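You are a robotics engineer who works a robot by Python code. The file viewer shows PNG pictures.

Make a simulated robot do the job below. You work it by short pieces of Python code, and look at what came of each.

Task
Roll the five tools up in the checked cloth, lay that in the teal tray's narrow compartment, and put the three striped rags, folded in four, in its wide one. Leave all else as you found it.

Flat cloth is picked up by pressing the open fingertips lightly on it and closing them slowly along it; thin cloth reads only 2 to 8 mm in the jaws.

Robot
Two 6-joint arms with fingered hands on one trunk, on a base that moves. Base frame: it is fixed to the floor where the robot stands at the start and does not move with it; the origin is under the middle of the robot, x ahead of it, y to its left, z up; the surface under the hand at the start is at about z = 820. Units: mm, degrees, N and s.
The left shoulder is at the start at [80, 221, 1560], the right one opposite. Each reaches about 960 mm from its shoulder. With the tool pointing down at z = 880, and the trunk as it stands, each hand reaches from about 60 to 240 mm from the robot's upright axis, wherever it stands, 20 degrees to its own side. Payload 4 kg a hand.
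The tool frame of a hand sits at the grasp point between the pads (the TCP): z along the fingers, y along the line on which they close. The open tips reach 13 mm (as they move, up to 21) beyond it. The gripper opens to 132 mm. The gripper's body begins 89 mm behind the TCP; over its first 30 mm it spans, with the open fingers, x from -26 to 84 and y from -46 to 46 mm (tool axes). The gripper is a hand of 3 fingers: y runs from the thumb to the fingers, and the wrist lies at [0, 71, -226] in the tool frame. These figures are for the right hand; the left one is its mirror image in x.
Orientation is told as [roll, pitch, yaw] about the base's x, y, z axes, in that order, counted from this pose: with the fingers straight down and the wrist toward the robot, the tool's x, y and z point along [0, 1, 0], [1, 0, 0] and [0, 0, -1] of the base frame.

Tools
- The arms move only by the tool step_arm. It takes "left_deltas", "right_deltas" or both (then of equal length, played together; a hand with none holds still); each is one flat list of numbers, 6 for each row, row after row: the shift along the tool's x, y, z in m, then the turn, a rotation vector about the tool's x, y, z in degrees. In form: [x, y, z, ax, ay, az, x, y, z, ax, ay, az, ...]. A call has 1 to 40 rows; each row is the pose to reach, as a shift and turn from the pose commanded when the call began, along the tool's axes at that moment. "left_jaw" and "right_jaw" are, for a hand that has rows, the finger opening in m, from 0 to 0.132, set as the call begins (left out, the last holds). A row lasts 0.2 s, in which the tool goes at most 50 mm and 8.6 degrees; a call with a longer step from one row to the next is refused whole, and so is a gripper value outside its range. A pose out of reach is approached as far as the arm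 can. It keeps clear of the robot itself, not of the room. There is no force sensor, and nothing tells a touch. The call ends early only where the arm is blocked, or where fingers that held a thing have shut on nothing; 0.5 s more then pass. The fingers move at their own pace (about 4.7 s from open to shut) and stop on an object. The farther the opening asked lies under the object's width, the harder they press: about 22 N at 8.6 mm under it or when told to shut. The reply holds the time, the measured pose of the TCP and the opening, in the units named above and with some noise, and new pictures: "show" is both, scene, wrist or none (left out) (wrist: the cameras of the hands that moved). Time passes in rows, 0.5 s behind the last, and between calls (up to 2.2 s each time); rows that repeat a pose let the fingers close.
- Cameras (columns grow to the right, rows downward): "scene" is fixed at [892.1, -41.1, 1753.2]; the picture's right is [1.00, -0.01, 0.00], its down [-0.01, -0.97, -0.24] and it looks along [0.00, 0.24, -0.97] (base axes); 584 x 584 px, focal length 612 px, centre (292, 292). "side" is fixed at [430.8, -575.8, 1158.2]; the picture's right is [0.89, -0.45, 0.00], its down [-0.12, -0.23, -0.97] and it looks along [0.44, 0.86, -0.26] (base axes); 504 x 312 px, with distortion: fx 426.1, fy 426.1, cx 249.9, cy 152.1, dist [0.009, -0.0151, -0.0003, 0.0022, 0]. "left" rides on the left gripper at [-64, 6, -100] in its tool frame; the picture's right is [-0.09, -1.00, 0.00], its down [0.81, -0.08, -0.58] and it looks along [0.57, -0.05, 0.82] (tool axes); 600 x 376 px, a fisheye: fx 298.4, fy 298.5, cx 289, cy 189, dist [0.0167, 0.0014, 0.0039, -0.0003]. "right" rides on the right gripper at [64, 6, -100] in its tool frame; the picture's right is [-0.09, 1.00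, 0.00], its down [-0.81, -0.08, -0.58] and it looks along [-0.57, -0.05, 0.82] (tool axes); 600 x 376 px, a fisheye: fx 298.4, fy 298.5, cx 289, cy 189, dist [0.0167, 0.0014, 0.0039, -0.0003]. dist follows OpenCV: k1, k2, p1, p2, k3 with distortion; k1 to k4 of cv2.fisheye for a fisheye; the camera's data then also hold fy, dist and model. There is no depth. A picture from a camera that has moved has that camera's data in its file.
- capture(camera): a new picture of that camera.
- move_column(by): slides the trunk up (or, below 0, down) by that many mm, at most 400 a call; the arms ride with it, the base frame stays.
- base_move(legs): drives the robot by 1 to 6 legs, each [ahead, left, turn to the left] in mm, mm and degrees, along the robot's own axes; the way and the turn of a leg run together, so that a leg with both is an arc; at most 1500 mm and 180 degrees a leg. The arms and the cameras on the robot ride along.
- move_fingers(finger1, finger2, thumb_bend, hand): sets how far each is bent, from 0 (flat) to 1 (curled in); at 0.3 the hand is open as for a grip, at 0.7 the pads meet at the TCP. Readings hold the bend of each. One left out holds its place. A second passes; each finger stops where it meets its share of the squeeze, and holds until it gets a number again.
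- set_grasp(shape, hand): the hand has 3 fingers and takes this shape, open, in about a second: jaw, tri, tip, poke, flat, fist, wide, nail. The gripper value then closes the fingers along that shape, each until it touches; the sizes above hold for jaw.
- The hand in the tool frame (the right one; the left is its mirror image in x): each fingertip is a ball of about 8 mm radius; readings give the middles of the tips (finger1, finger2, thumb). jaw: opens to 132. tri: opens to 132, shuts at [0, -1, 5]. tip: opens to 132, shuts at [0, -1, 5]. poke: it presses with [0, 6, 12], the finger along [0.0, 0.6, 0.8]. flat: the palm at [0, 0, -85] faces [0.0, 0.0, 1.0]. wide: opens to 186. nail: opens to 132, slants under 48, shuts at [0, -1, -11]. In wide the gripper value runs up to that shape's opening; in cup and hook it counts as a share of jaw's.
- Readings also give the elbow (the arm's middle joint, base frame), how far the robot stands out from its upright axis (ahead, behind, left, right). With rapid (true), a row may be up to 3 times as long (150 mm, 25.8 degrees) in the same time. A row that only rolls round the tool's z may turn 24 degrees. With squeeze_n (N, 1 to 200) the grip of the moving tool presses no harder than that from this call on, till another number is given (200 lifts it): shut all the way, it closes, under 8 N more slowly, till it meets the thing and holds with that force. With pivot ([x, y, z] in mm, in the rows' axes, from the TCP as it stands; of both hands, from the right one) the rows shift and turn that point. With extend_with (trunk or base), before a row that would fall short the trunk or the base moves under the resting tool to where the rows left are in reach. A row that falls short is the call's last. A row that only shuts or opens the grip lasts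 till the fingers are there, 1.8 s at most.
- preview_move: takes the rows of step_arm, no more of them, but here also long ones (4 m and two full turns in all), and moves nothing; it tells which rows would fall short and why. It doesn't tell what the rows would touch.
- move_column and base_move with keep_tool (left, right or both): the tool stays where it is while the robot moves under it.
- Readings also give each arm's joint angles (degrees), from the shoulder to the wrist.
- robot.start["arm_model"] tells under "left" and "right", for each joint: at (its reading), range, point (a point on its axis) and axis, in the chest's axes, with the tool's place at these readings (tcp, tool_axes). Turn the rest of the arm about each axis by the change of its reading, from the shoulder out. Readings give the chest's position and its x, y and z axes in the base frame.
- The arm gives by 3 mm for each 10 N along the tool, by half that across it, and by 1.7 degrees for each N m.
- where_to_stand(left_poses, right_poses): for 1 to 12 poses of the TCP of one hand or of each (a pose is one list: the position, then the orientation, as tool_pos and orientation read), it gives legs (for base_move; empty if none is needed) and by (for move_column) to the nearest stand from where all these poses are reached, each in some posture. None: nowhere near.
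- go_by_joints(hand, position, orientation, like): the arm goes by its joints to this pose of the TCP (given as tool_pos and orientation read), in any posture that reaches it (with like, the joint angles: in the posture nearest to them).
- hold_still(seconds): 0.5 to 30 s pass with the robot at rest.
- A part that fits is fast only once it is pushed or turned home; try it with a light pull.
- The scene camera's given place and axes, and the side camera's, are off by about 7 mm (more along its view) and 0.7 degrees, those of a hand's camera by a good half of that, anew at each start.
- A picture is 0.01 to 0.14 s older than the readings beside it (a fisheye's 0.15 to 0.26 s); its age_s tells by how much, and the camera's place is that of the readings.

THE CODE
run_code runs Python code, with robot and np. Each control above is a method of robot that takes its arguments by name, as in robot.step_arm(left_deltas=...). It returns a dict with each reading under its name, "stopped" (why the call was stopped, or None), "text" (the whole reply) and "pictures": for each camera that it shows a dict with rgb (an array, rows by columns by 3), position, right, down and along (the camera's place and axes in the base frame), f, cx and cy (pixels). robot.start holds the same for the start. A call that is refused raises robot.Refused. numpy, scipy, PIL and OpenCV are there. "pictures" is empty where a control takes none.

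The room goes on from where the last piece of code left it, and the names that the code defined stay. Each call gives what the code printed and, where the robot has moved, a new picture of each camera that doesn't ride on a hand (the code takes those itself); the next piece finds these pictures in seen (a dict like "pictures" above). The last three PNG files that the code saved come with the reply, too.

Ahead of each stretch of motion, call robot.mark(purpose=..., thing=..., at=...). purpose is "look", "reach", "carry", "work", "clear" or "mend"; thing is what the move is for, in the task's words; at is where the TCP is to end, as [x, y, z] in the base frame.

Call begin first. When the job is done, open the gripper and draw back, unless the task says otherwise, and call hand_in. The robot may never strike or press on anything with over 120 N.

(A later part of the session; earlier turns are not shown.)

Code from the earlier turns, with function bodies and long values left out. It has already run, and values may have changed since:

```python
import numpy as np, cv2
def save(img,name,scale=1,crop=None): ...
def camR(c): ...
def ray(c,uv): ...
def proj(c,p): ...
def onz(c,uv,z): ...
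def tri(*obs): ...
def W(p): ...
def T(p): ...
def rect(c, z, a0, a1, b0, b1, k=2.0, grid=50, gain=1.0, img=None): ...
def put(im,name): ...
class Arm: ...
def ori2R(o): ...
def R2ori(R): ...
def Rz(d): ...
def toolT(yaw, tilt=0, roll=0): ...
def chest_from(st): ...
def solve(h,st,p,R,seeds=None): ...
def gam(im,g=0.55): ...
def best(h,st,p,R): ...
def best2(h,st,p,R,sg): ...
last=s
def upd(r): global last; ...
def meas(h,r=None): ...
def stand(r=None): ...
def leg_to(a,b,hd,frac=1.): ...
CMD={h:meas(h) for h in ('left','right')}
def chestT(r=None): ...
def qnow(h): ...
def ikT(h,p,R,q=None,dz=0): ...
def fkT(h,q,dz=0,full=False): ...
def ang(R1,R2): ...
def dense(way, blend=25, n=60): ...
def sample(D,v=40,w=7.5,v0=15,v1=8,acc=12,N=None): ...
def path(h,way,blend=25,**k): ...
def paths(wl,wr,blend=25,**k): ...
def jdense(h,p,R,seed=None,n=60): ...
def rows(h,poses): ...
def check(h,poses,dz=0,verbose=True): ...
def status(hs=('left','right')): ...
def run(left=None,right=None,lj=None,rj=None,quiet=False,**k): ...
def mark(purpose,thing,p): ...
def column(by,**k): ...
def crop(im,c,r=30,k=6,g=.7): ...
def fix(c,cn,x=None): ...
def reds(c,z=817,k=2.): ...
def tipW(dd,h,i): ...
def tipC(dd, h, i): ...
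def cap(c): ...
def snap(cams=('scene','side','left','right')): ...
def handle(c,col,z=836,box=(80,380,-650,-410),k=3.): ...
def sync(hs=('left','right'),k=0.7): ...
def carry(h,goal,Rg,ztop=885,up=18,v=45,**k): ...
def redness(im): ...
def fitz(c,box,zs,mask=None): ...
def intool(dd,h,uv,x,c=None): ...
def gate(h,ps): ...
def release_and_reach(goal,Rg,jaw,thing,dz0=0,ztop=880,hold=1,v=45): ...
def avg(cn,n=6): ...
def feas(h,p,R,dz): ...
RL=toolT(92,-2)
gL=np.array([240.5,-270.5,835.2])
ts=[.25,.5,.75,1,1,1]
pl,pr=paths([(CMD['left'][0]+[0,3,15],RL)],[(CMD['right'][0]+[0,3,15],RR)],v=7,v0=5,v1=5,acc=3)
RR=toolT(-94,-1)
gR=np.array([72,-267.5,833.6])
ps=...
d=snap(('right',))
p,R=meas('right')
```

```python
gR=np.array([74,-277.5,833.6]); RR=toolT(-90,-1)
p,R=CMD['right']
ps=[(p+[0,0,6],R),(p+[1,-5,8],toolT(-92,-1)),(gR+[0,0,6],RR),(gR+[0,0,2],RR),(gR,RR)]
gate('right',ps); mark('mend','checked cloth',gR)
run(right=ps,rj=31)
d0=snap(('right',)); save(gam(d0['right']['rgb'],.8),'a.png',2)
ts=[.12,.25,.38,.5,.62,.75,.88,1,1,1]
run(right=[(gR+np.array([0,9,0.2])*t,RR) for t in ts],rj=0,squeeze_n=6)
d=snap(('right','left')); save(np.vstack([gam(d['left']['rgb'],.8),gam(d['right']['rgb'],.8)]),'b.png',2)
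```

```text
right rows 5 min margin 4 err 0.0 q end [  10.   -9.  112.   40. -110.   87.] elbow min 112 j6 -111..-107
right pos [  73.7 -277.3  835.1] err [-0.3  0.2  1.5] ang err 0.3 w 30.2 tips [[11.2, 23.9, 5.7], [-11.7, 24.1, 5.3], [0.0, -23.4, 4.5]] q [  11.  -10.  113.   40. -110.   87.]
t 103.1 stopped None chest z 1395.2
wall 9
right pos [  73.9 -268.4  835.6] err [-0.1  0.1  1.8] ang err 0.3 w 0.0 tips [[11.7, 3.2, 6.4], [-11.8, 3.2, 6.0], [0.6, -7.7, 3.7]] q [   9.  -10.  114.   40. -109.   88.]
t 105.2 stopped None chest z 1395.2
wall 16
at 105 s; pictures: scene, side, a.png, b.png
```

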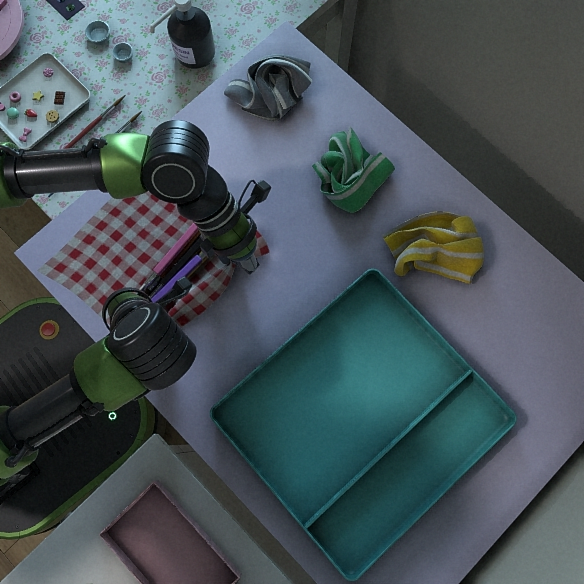

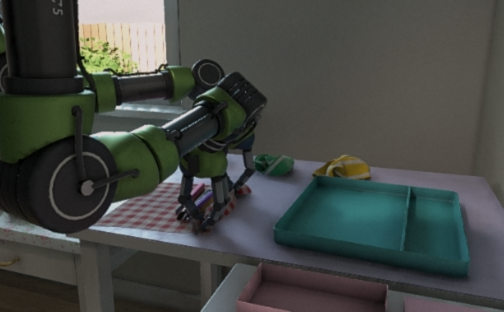

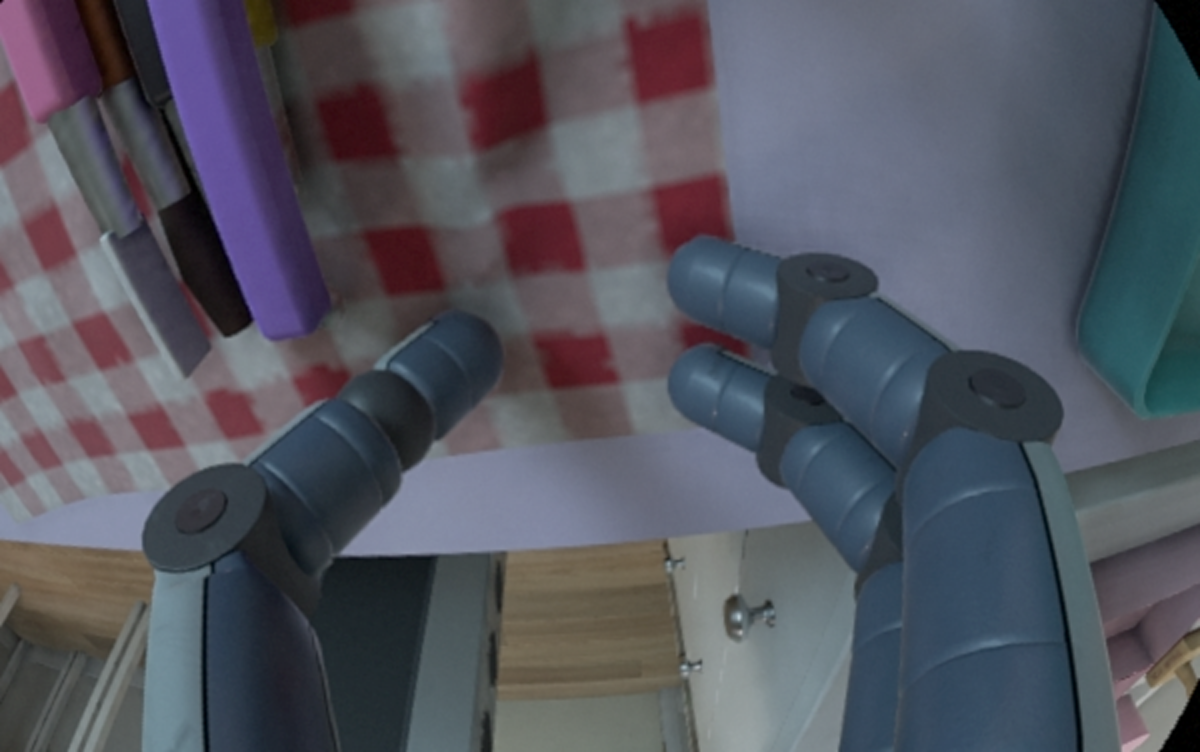

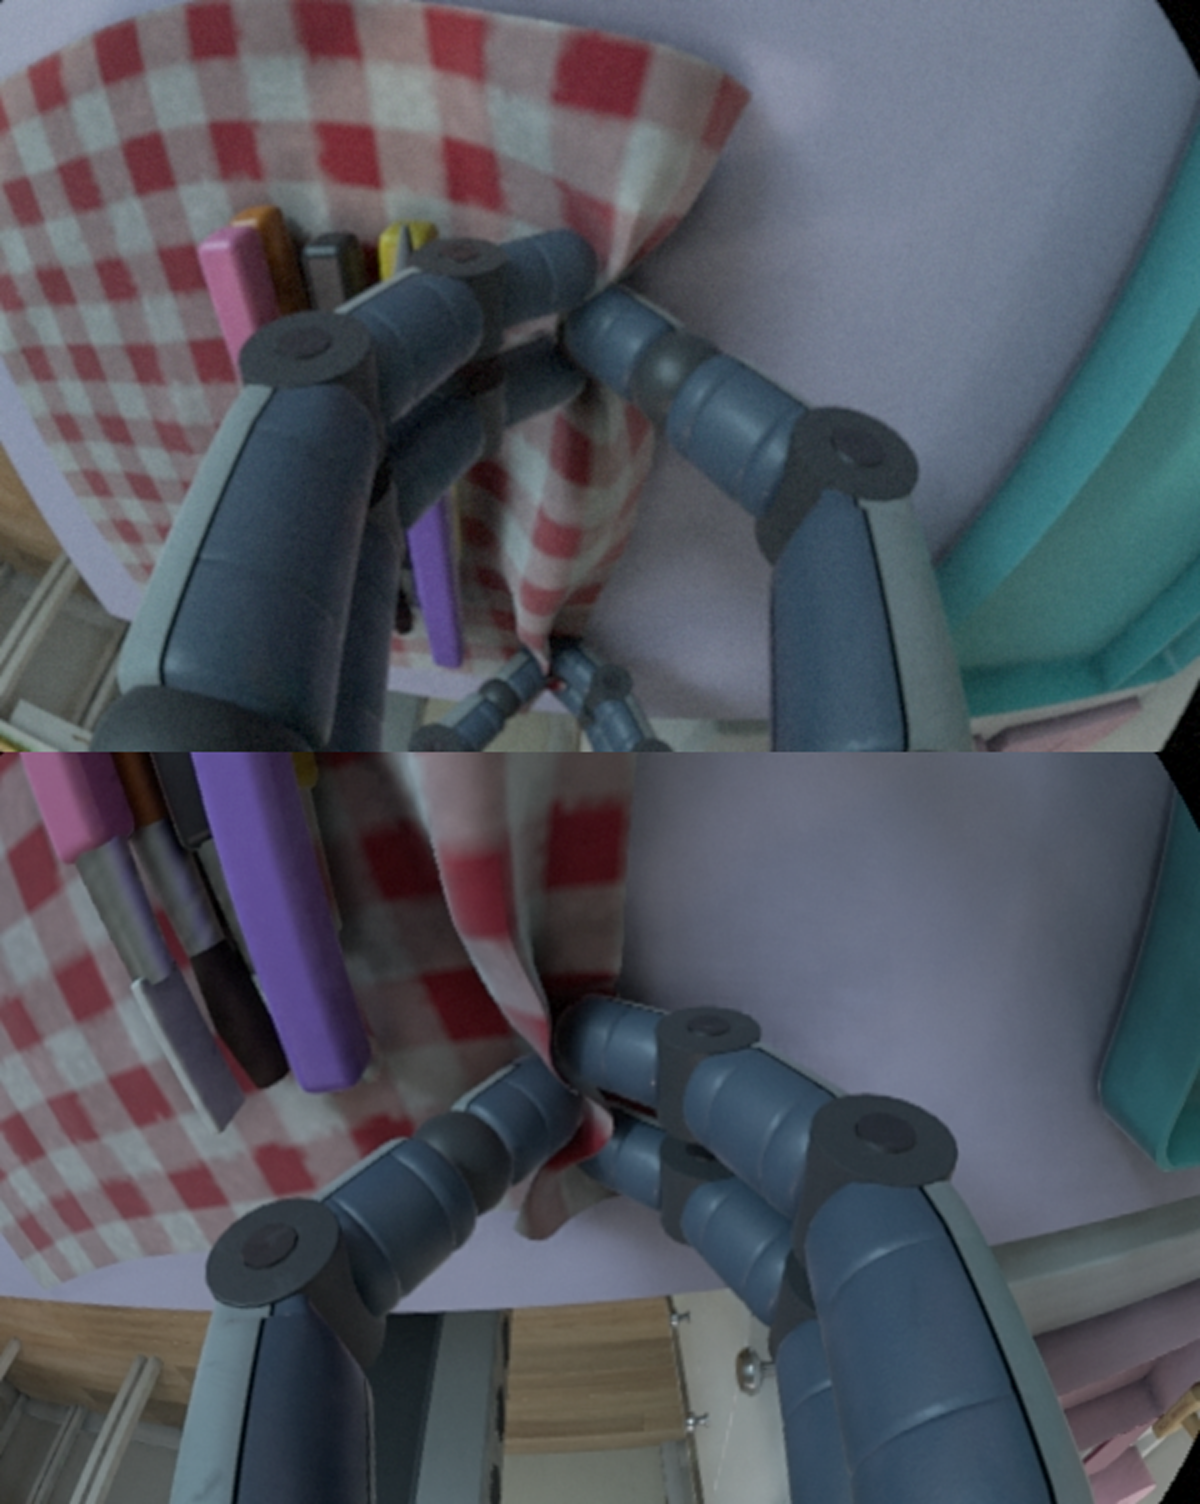

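```python
def tipPose(P_,R): return (np.array(P_,float)-R@np.array([0,0,5.]),R)
wr=[tipPose((74,b,z),toolT(-90+dy,-l)) for b,z,l,dy in ((-260,846,7,0),(-246,859,17,1),(-229,864,29,2),(-207,861,45,3))]
wl=[tipPose((240,b,z),toolT(92+dy,l)) for b,z,l,dy in ((-251,850,6,0),(-238,860,17,1),(-220,864,29,2),(-196,861,45,2))]
pl,pr=paths(wl,wr,blend=8,v=20,w=4,v0=8,v1=6,acc=5)
gate('left',pl); gate('right',pr)
mark('work','checked cloth',pr[-1][0])
run(pl,pr,squeeze_n=15)
d=snap()
save(np.vstack([gam(d['left']['rgb'],.8),gam(d['right']['rgb'],.8)]),'a.png',2)
save(gam(d['side']['rgb'],.7),'b.png',8,(130,160,270,250))
put(rect(d['scene'],840,0,330,-330,0,3,grid=20,gain=1.3),'c.png')
```

```text
left rows 15 min margin 45 err 0.0 q end [-16.  12.  74.  87. -65.  88.] elbow min 62 j6 -68..-62
right rows 15 min margin 6 err 0.0 q end [ -34.   -5.  110.   -5. -108.  114.] elbow min 110 j6 -109..-107
left pos [ 239.7 -192.2  864.9] err [-0.   0.3  0.4] ang err 0.3 w 0.0 tips [[-11.4, 4.2, 5.6], [11.8, 3.8, 5.8], [-0.4, -5.7, 3.6]] q [-16.  11.  75.  86. -64.  89.]
right pos [  73.9 -202.7  863.7] err [ 0.1  0.7 -0.8] ang err 0.3 w 0.0 tips [[11.8, 4.3, 4.9], [-12.0, 3.3, 6.0], [0.6, -7.7, 3.7]] q [ -34.   -5.  111.   -5. -108.  115.]
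t 109.5 stopped None chest z 1395.1
wall 38
at 110 s; pictures: scene, side, a.png, b.png, c.png
```

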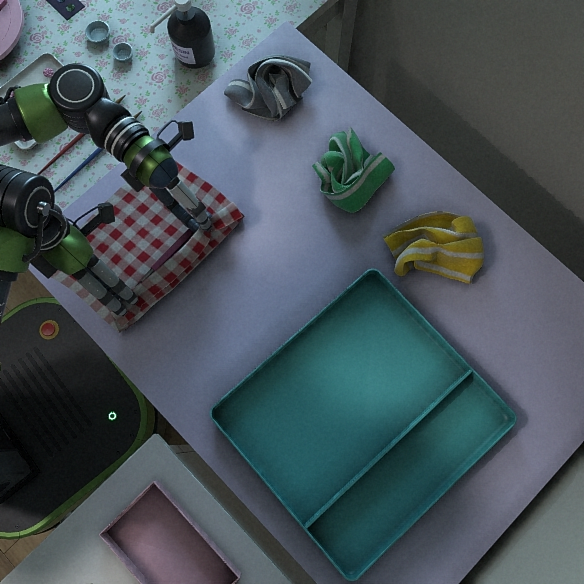

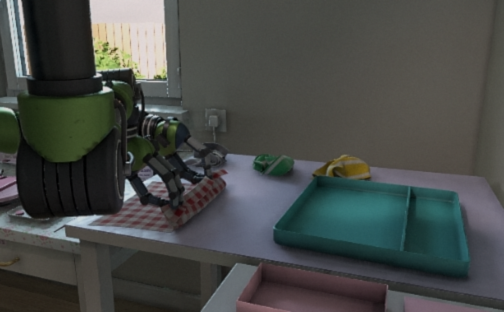

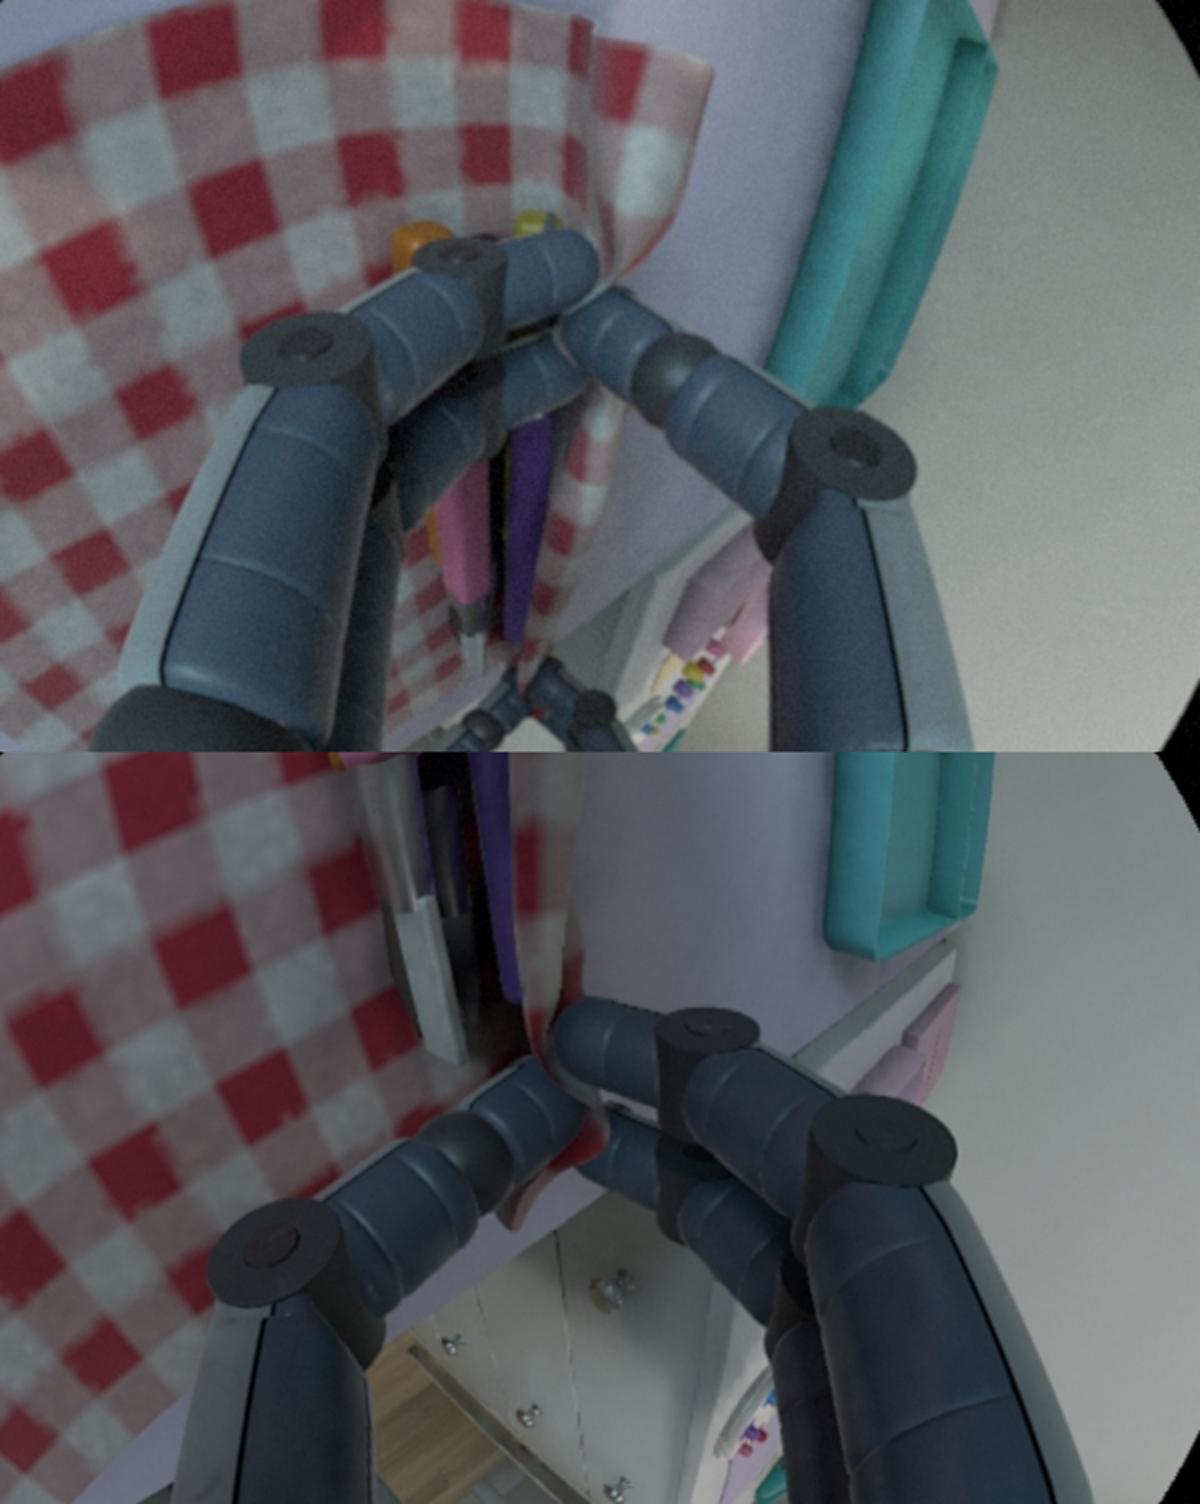

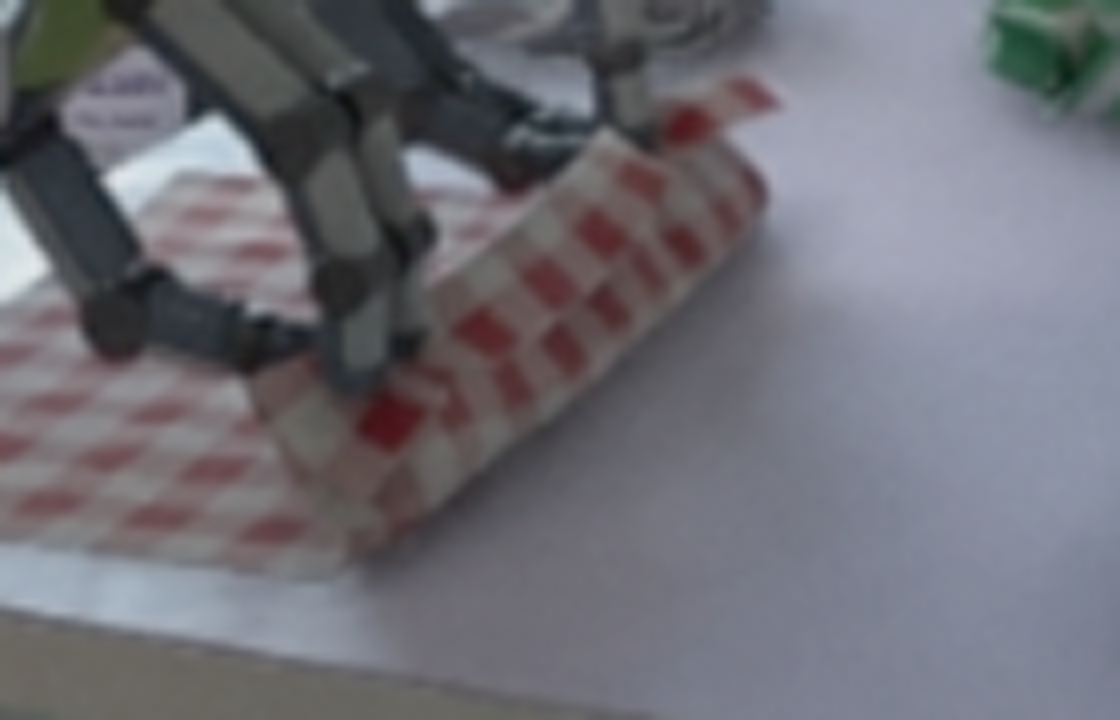

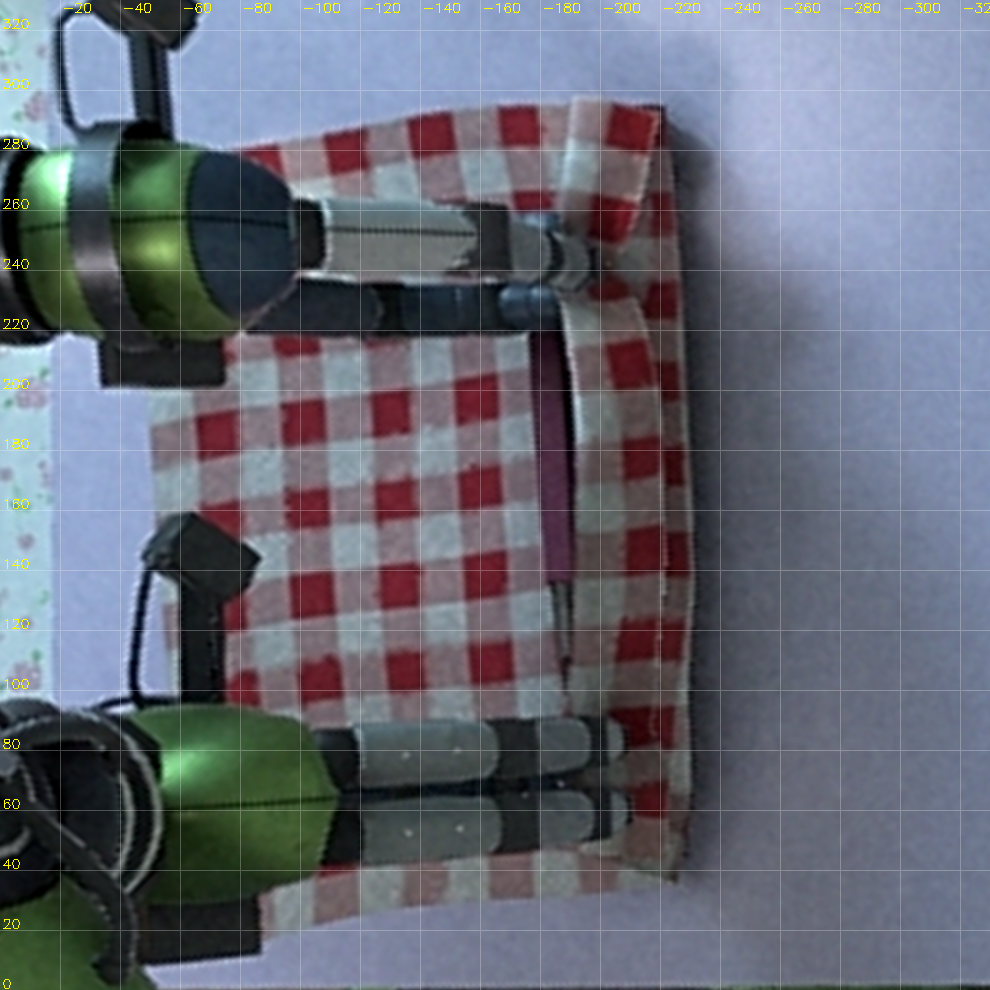

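```python
wr=[tipPose((74,b,z),toolT(-90+dy,-l)) for b,z,l,dy in ((-194,862,50,3),(-180,859,56,3))]
wl=[tipPose((240,b,z),toolT(92+dy,l)) for b,z,l,dy in ((-183,865,50,2),(-168,862,56,2))]
pl,pr=paths(wl,wr,blend=6,v=8,w=3,v0=6,v1=4,acc=3)
gate('left',pl); gate('right',pr)
for h,ps in (('left',pl),('right',pr)):
    q,e=ikT(h,*ps[-1]); print(fkT(h,q,full=True)[2])
mark('work','checked cloth',pr[-1][0])
run(pl,pr)
d=snap()
save(np.vstack([gam(d['left']['rgb'],.8),gam(d['right']['rgb'],.8)]),'a.png',2)
save(gam(d['side']['rgb'],.7),'b.png',8,(130,160,270,250))
put(rect(d['scene'],845,0,330,-330,0,3,grid=20,gain=1.3),'c.png')
```

```text
left rows 5 min margin 43 err 0.0 q end [-11.  11.  68. 100. -72.  76.] elbow min 68 j6 -72..-65
right rows 5 min margin 6 err 0.0 q end [ -42.   -0.  101.  -14. -109.  121.] elbow min 101 j6 -109..-108
[[-197.7  180.5 1499.2]
 [-197.5  180.6 1395.6]
 [ -92.3  151.3 1034.9]
 [   4.2  124.2  976.7]
 [ 223.9   62.2  932.3]
 [ 228.8   -7.2  939.6]]
[[-235.9 -259.4 1498.7]
 [-235.7 -259.3 1395.1]
 [-206.5 -237.1 1020.1]
 [-115.4 -167.4 1003.3]
 [  66.   -28.6 1046.6]
 [  67.1  -47.9  979.3]]
left pos [ 239.8 -164.   865.4] err [ 0.  -0.2  0.6] ang err 0.2 w 0.0 tips [[-11.4, 4.2, 5.6], [11.8, 3.8, 5.8], [-0.4, -5.7, 3.6]] q [-11.  10.  70. 100. -72.  77.]
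right pos [  73.7 -174.8  861.3] err [-0.1  1.1 -0.5] ang err 0.2 w 0.0 tips [[11.8, 4.3, 4.9], [-12.0, 3.3, 6.0], [0.6, -7.7, 3.7]] q [ -43.   -1.  102.  -14. -110.  121.]
t 110.9 stopped None chest z 1395.1
wall 18
at 111 s; pictures: scene, side, a.png, b.png, c.png
```

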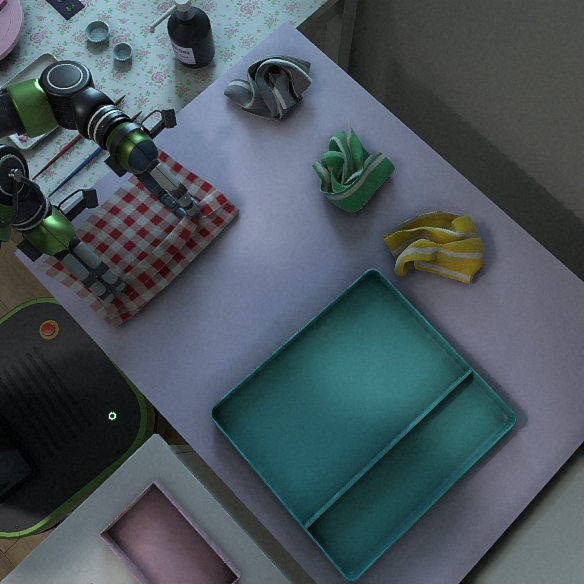

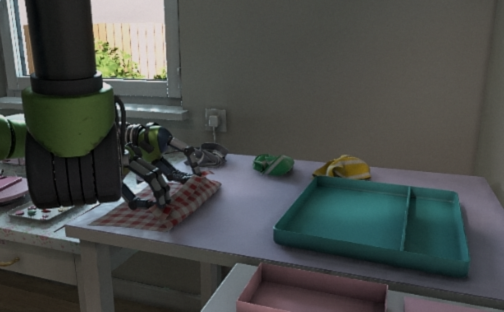

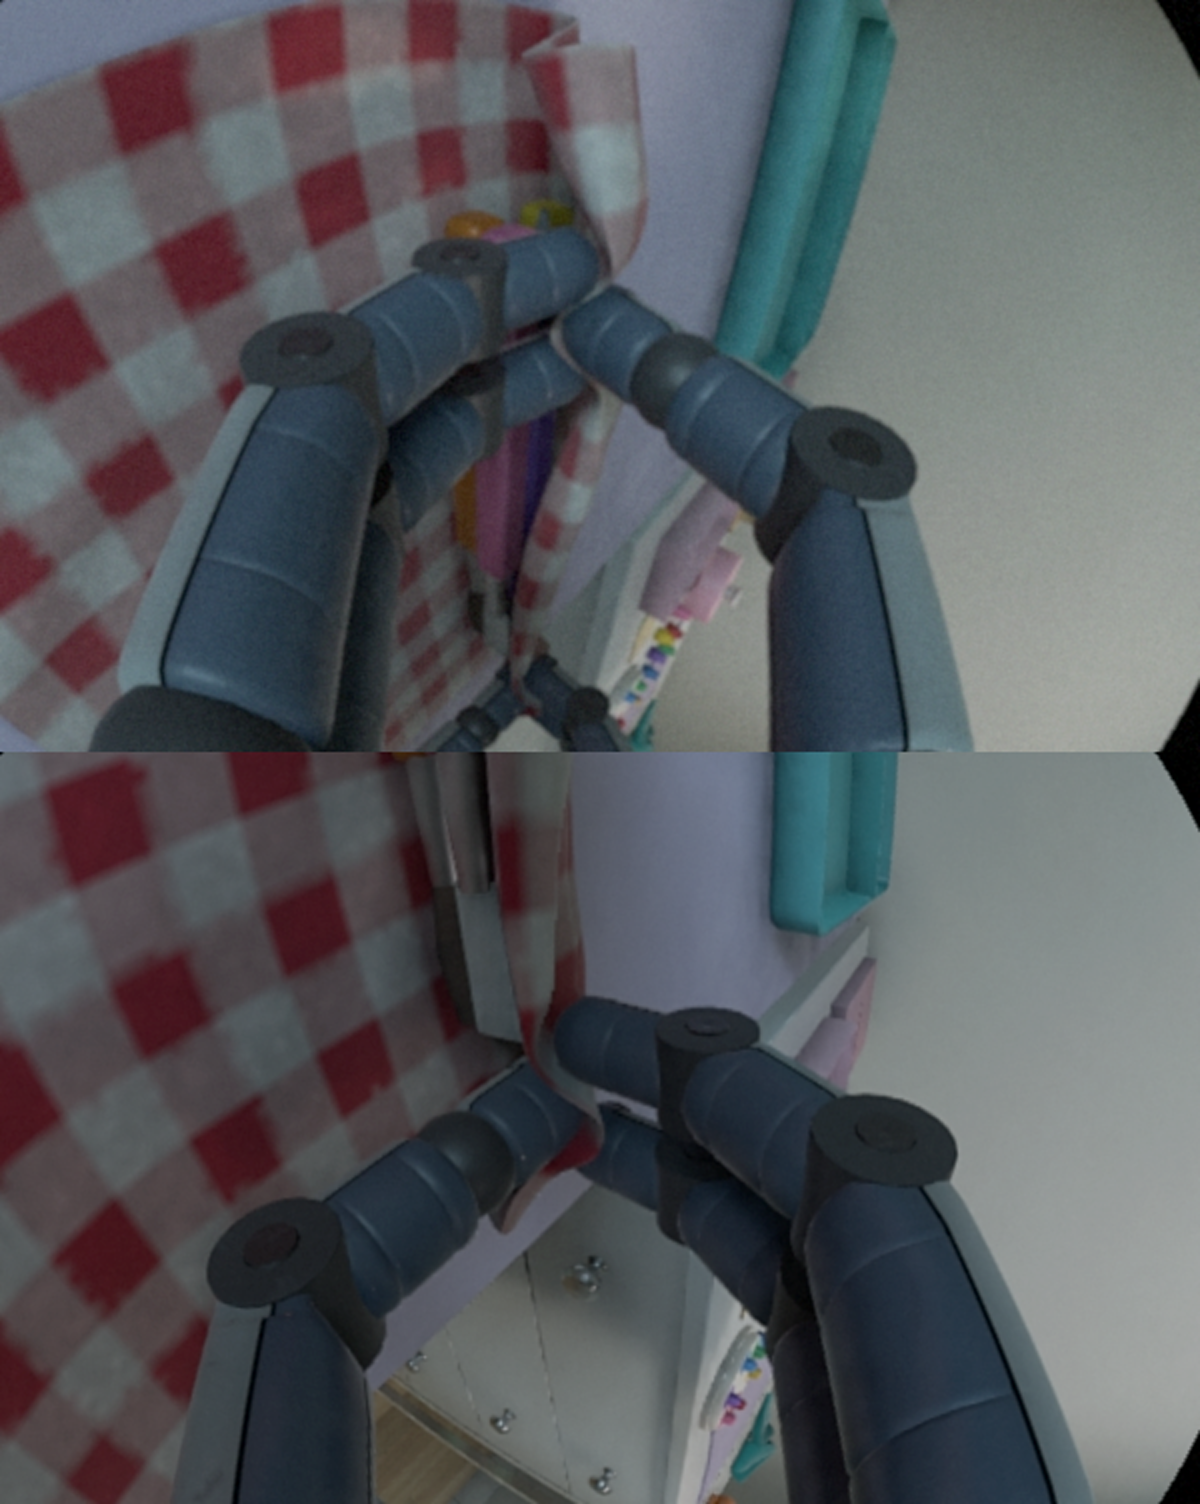

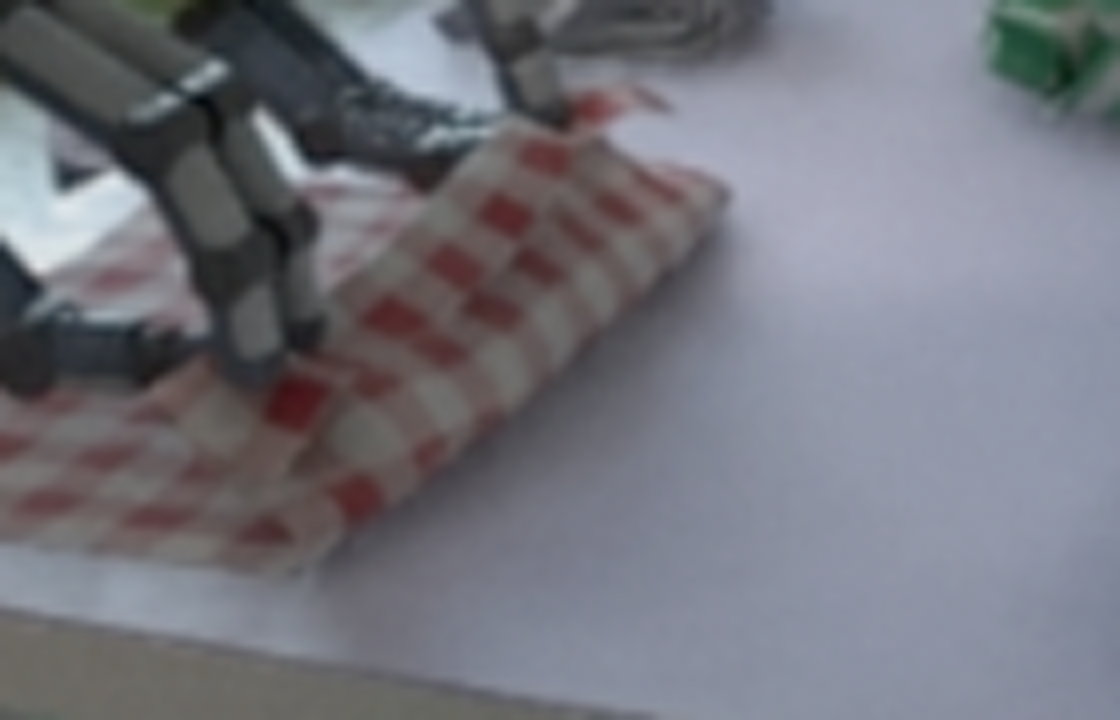

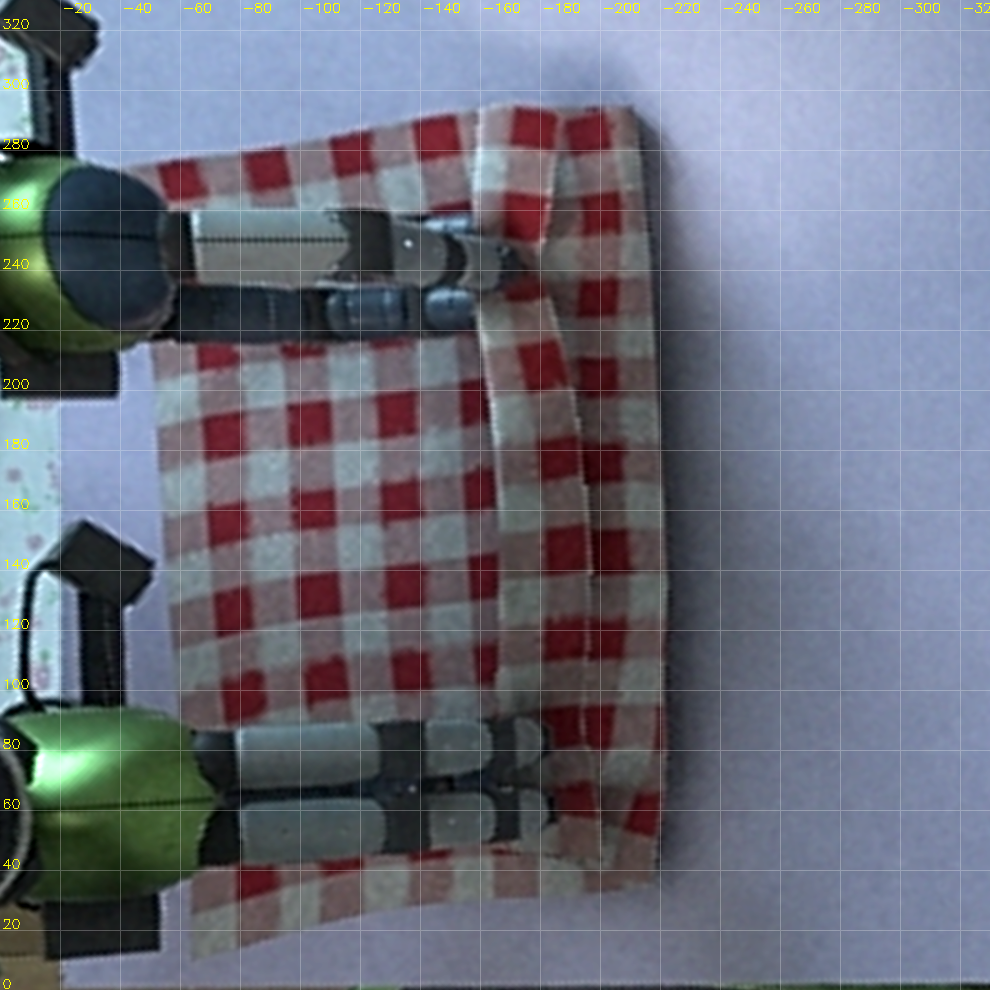

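```python
RR=toolT(-86,-1); RL=toolT(95,-1)
gR=np.array([80,-78,868.]); gL=np.array([232,-66,868.])
def relpath(h,goal,Rg,lift):
    p,R=CMD[h]; up=R[:,1]*np.sign(R[2,1])   # toward the upper finger
    a=p+up*lift
    return [(p+up*lift*.5,R),(a,R)], dense([(a,R),(a+[0,32,6],R),(goal,Rg)],15)
hl,Dl=relpath('left',gL,RL,5); hr,Dr=relpath('right',gR,RR,5)
n=max(len(sample(Dl,v=30,w=7.5,v0=8,acc=6)),len(sample(Dr,v=30,w=7.5,v0=8,acc=6)))
pl=hl+[hl[-1]]+sample(Dl,v=30,v0=8,acc=6,N=n); pr=hr+[hr[-1]]+sample(Dr,v=30,v0=8,acc=6,N=n)
gate('left',pl); gate('right',pr)
mark('reach','checked cloth',gR)
run(pl,pr,lj=31,rj=31)
d=snap()
save(np.vstack([gam(d['left']['rgb'],.8),gam(d['right']['rgb'],.8)]),'a.png',2)
save(gam(d['side']['rgb'],.7),'b.png',8,(100,160,250,250))
put(rect(d['scene'],845,0,330,-330,0,3,grid=20,gain=1.3),'c.png')
```

```text
left rows 15 min margin 29 err 0.0 q end [-18.  13.  93.  34. -86. 122.] elbow min 68 j6 -86..-71
right rows 15 min margin 4 err 0.0 q end [-25.  -5. 114.  38. -95. 114.] elbow min 100 j6 -111..-95
left pos [232.2 -66.3 868.4] err [ 0.2 -0.3  0.4] ang err 0.2 w 33.1 tips [[-11.9, 23.4, 4.9], [11.7, 24.6, 4.3], [-0.9, -24.8, 4.7]] q [-18.  12.  94.  34. -86. 122.]
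right pos [ 80.1 -77.6 867. ] err [ 0.1  0.4 -1. ] ang err 0.3 w 30.6 tips [[12.6, 23.9, 5.5], [-11.6, 23.8, 5.0], [0.0, -25.1, 5.5]] q [-25.  -6. 115.  37. -95. 114.]
t 114.4 stopped None chest z 1395.1
wall 12
at 114 s; pictures: scene, side, a.png, b.png, c.png
```

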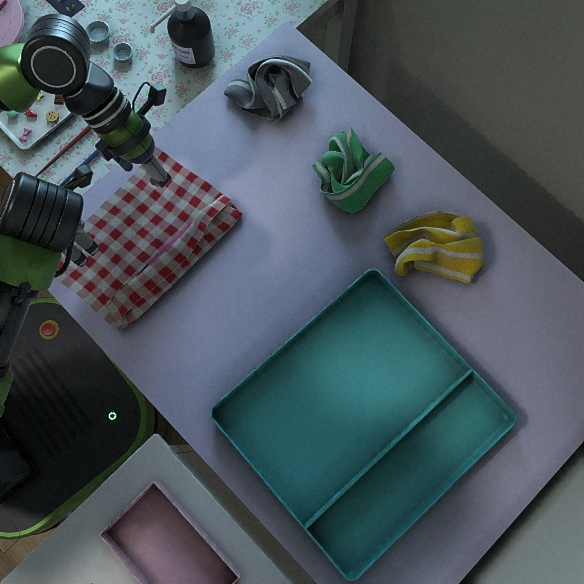

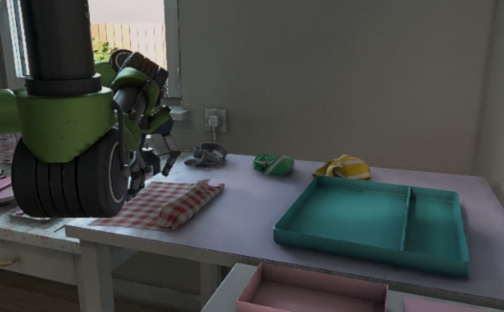

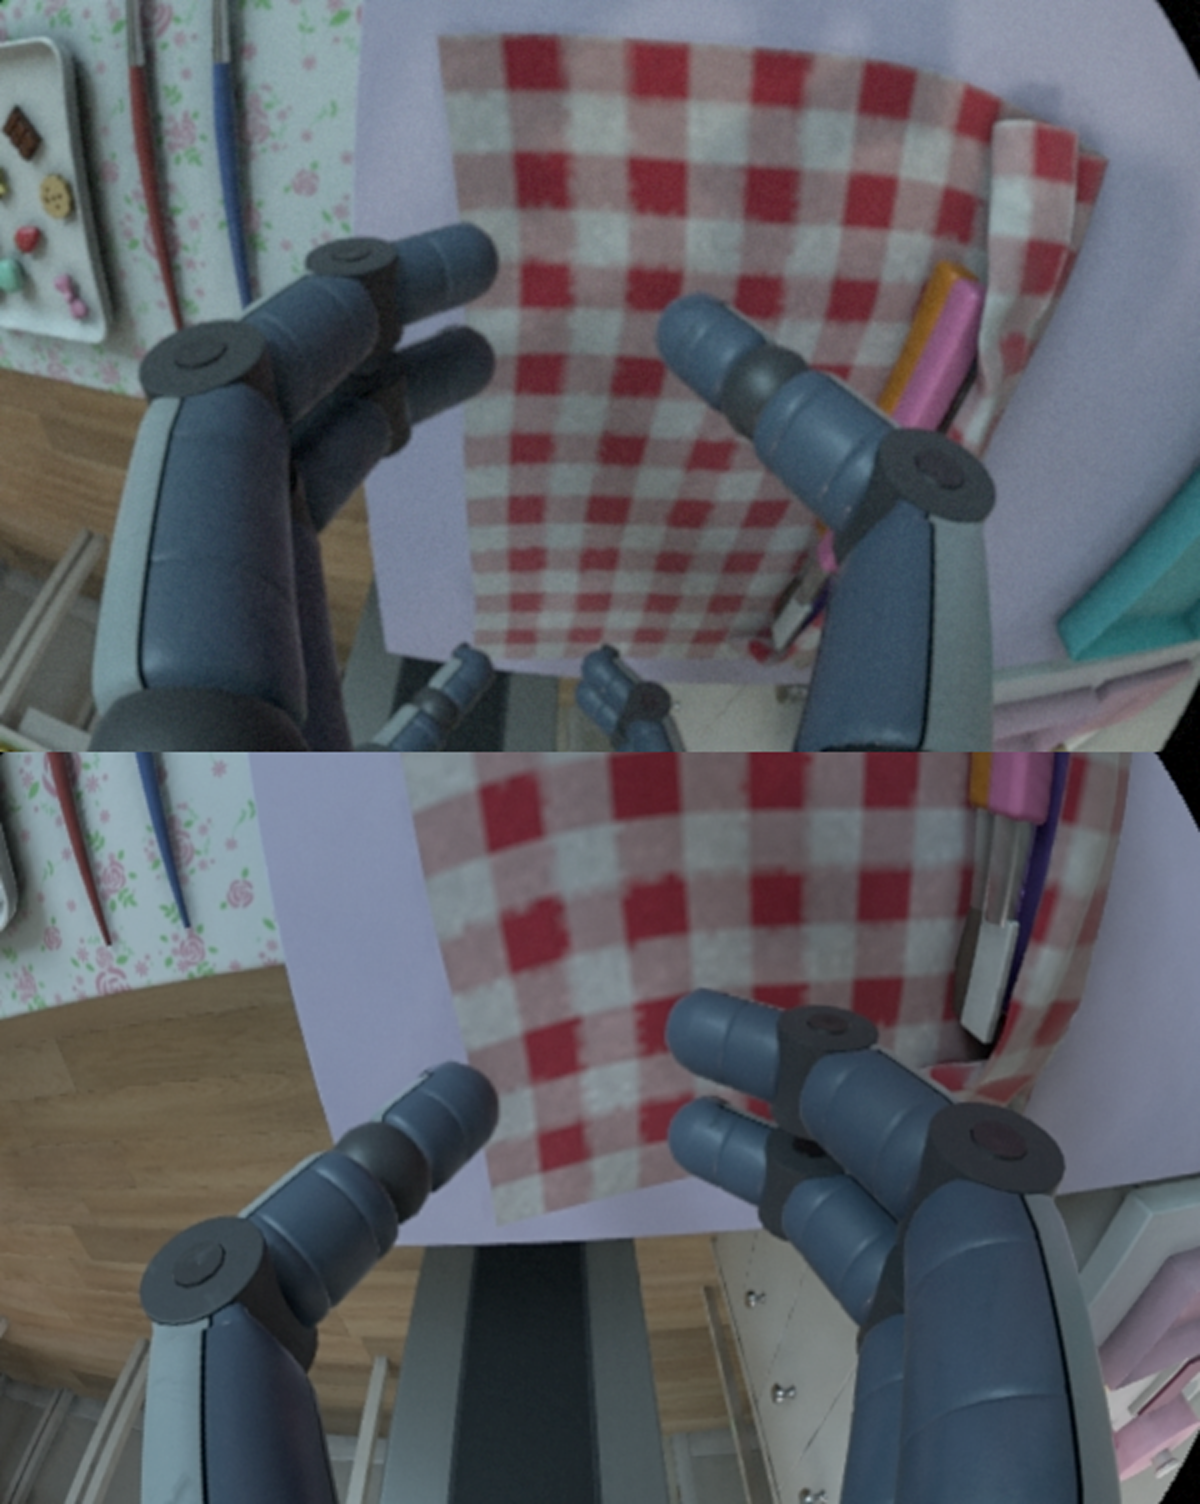

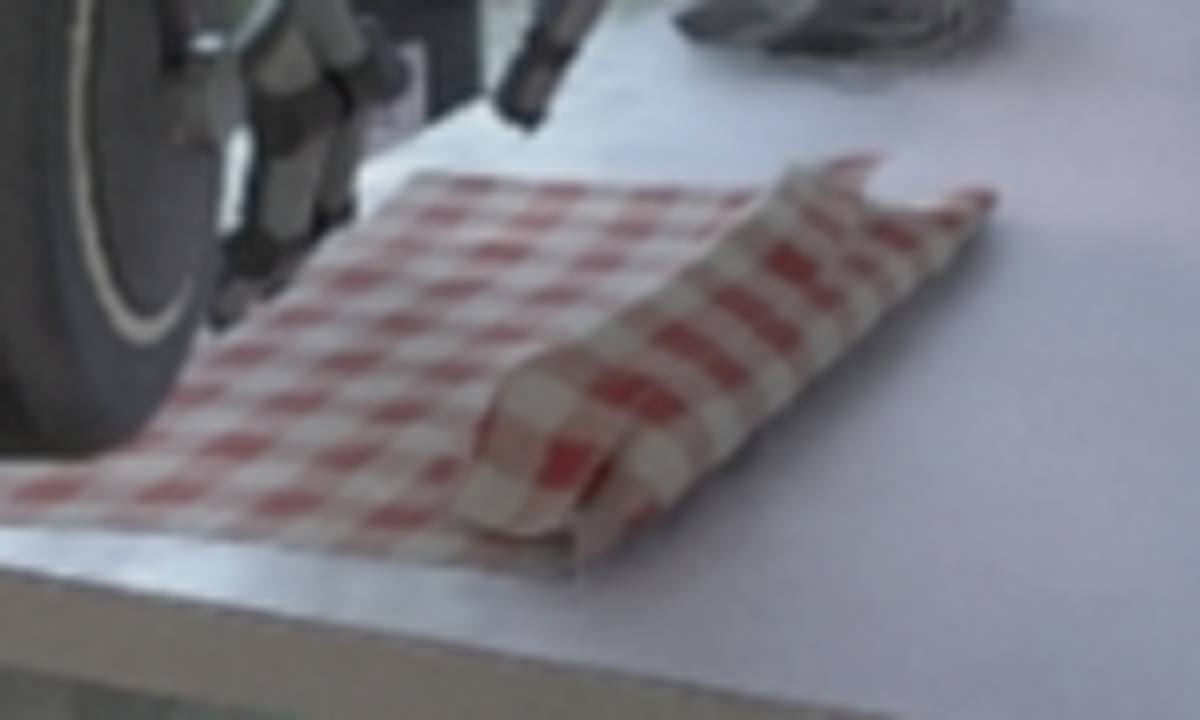

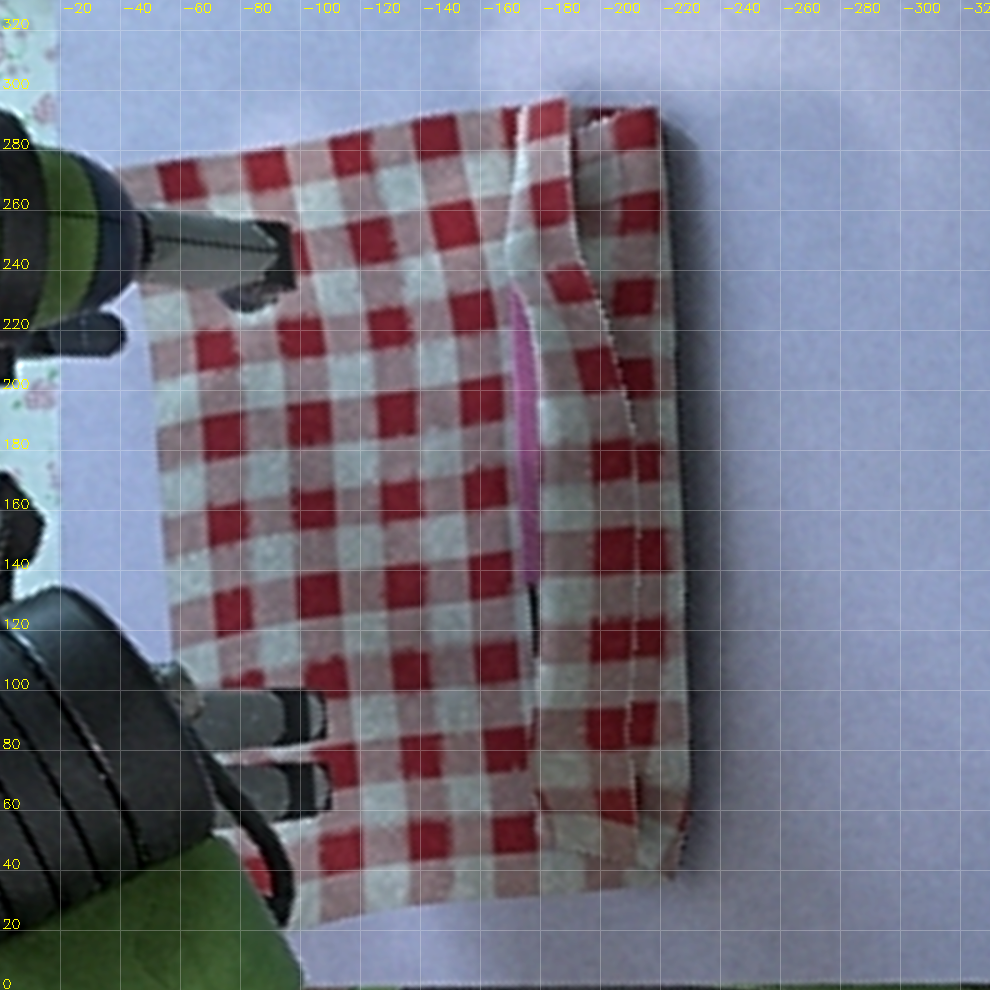

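```python
S1=avg('scene',8); S2=avg('side',8); L1=avg('left',4); R1=avg('right',4)
def show(c,box,k,g=.7,step=10):
    x0,y0,x1,y1=box
    im=cv2.resize(gam(c['rgb'][y0:y1,x0:x1],g),None,fx=k,fy=k,interpolation=cv2.INTER_LANCZOS4)
    for x in range((x0//step+1)*step,x1,step):
        cv2.line(im,(int((x-x0)*k),0),(int((x-x0)*k),8),(255,255,0),1); cv2.putText(im,str(x),(int((x-x0)*k)-10,20),0,.4,(255,255,0),1)
    for y in range((y0//step+1)*step,y1,step):
        cv2.line(im,(0,int((y-y0)*k)),(8,int((y-y0)*k)),(255,255,0),1); cv2.putText(im,str(y),(10,int((y-y0)*k)+4),0,.4,(255,255,0),1)
    return im
put(show(S1,(105,180,255,340),8),'a.png'); put(show(S2,(145,170,235,240),14),'b.png')
put(np.hstack([show(L1,(370,30,570,350),3.5,.6,20),show(R1,(440,0,590,320),3.5,.6,20)]),'c.png')
```

```text
at 114 s; pictures: a.png, b.png, c.png
```

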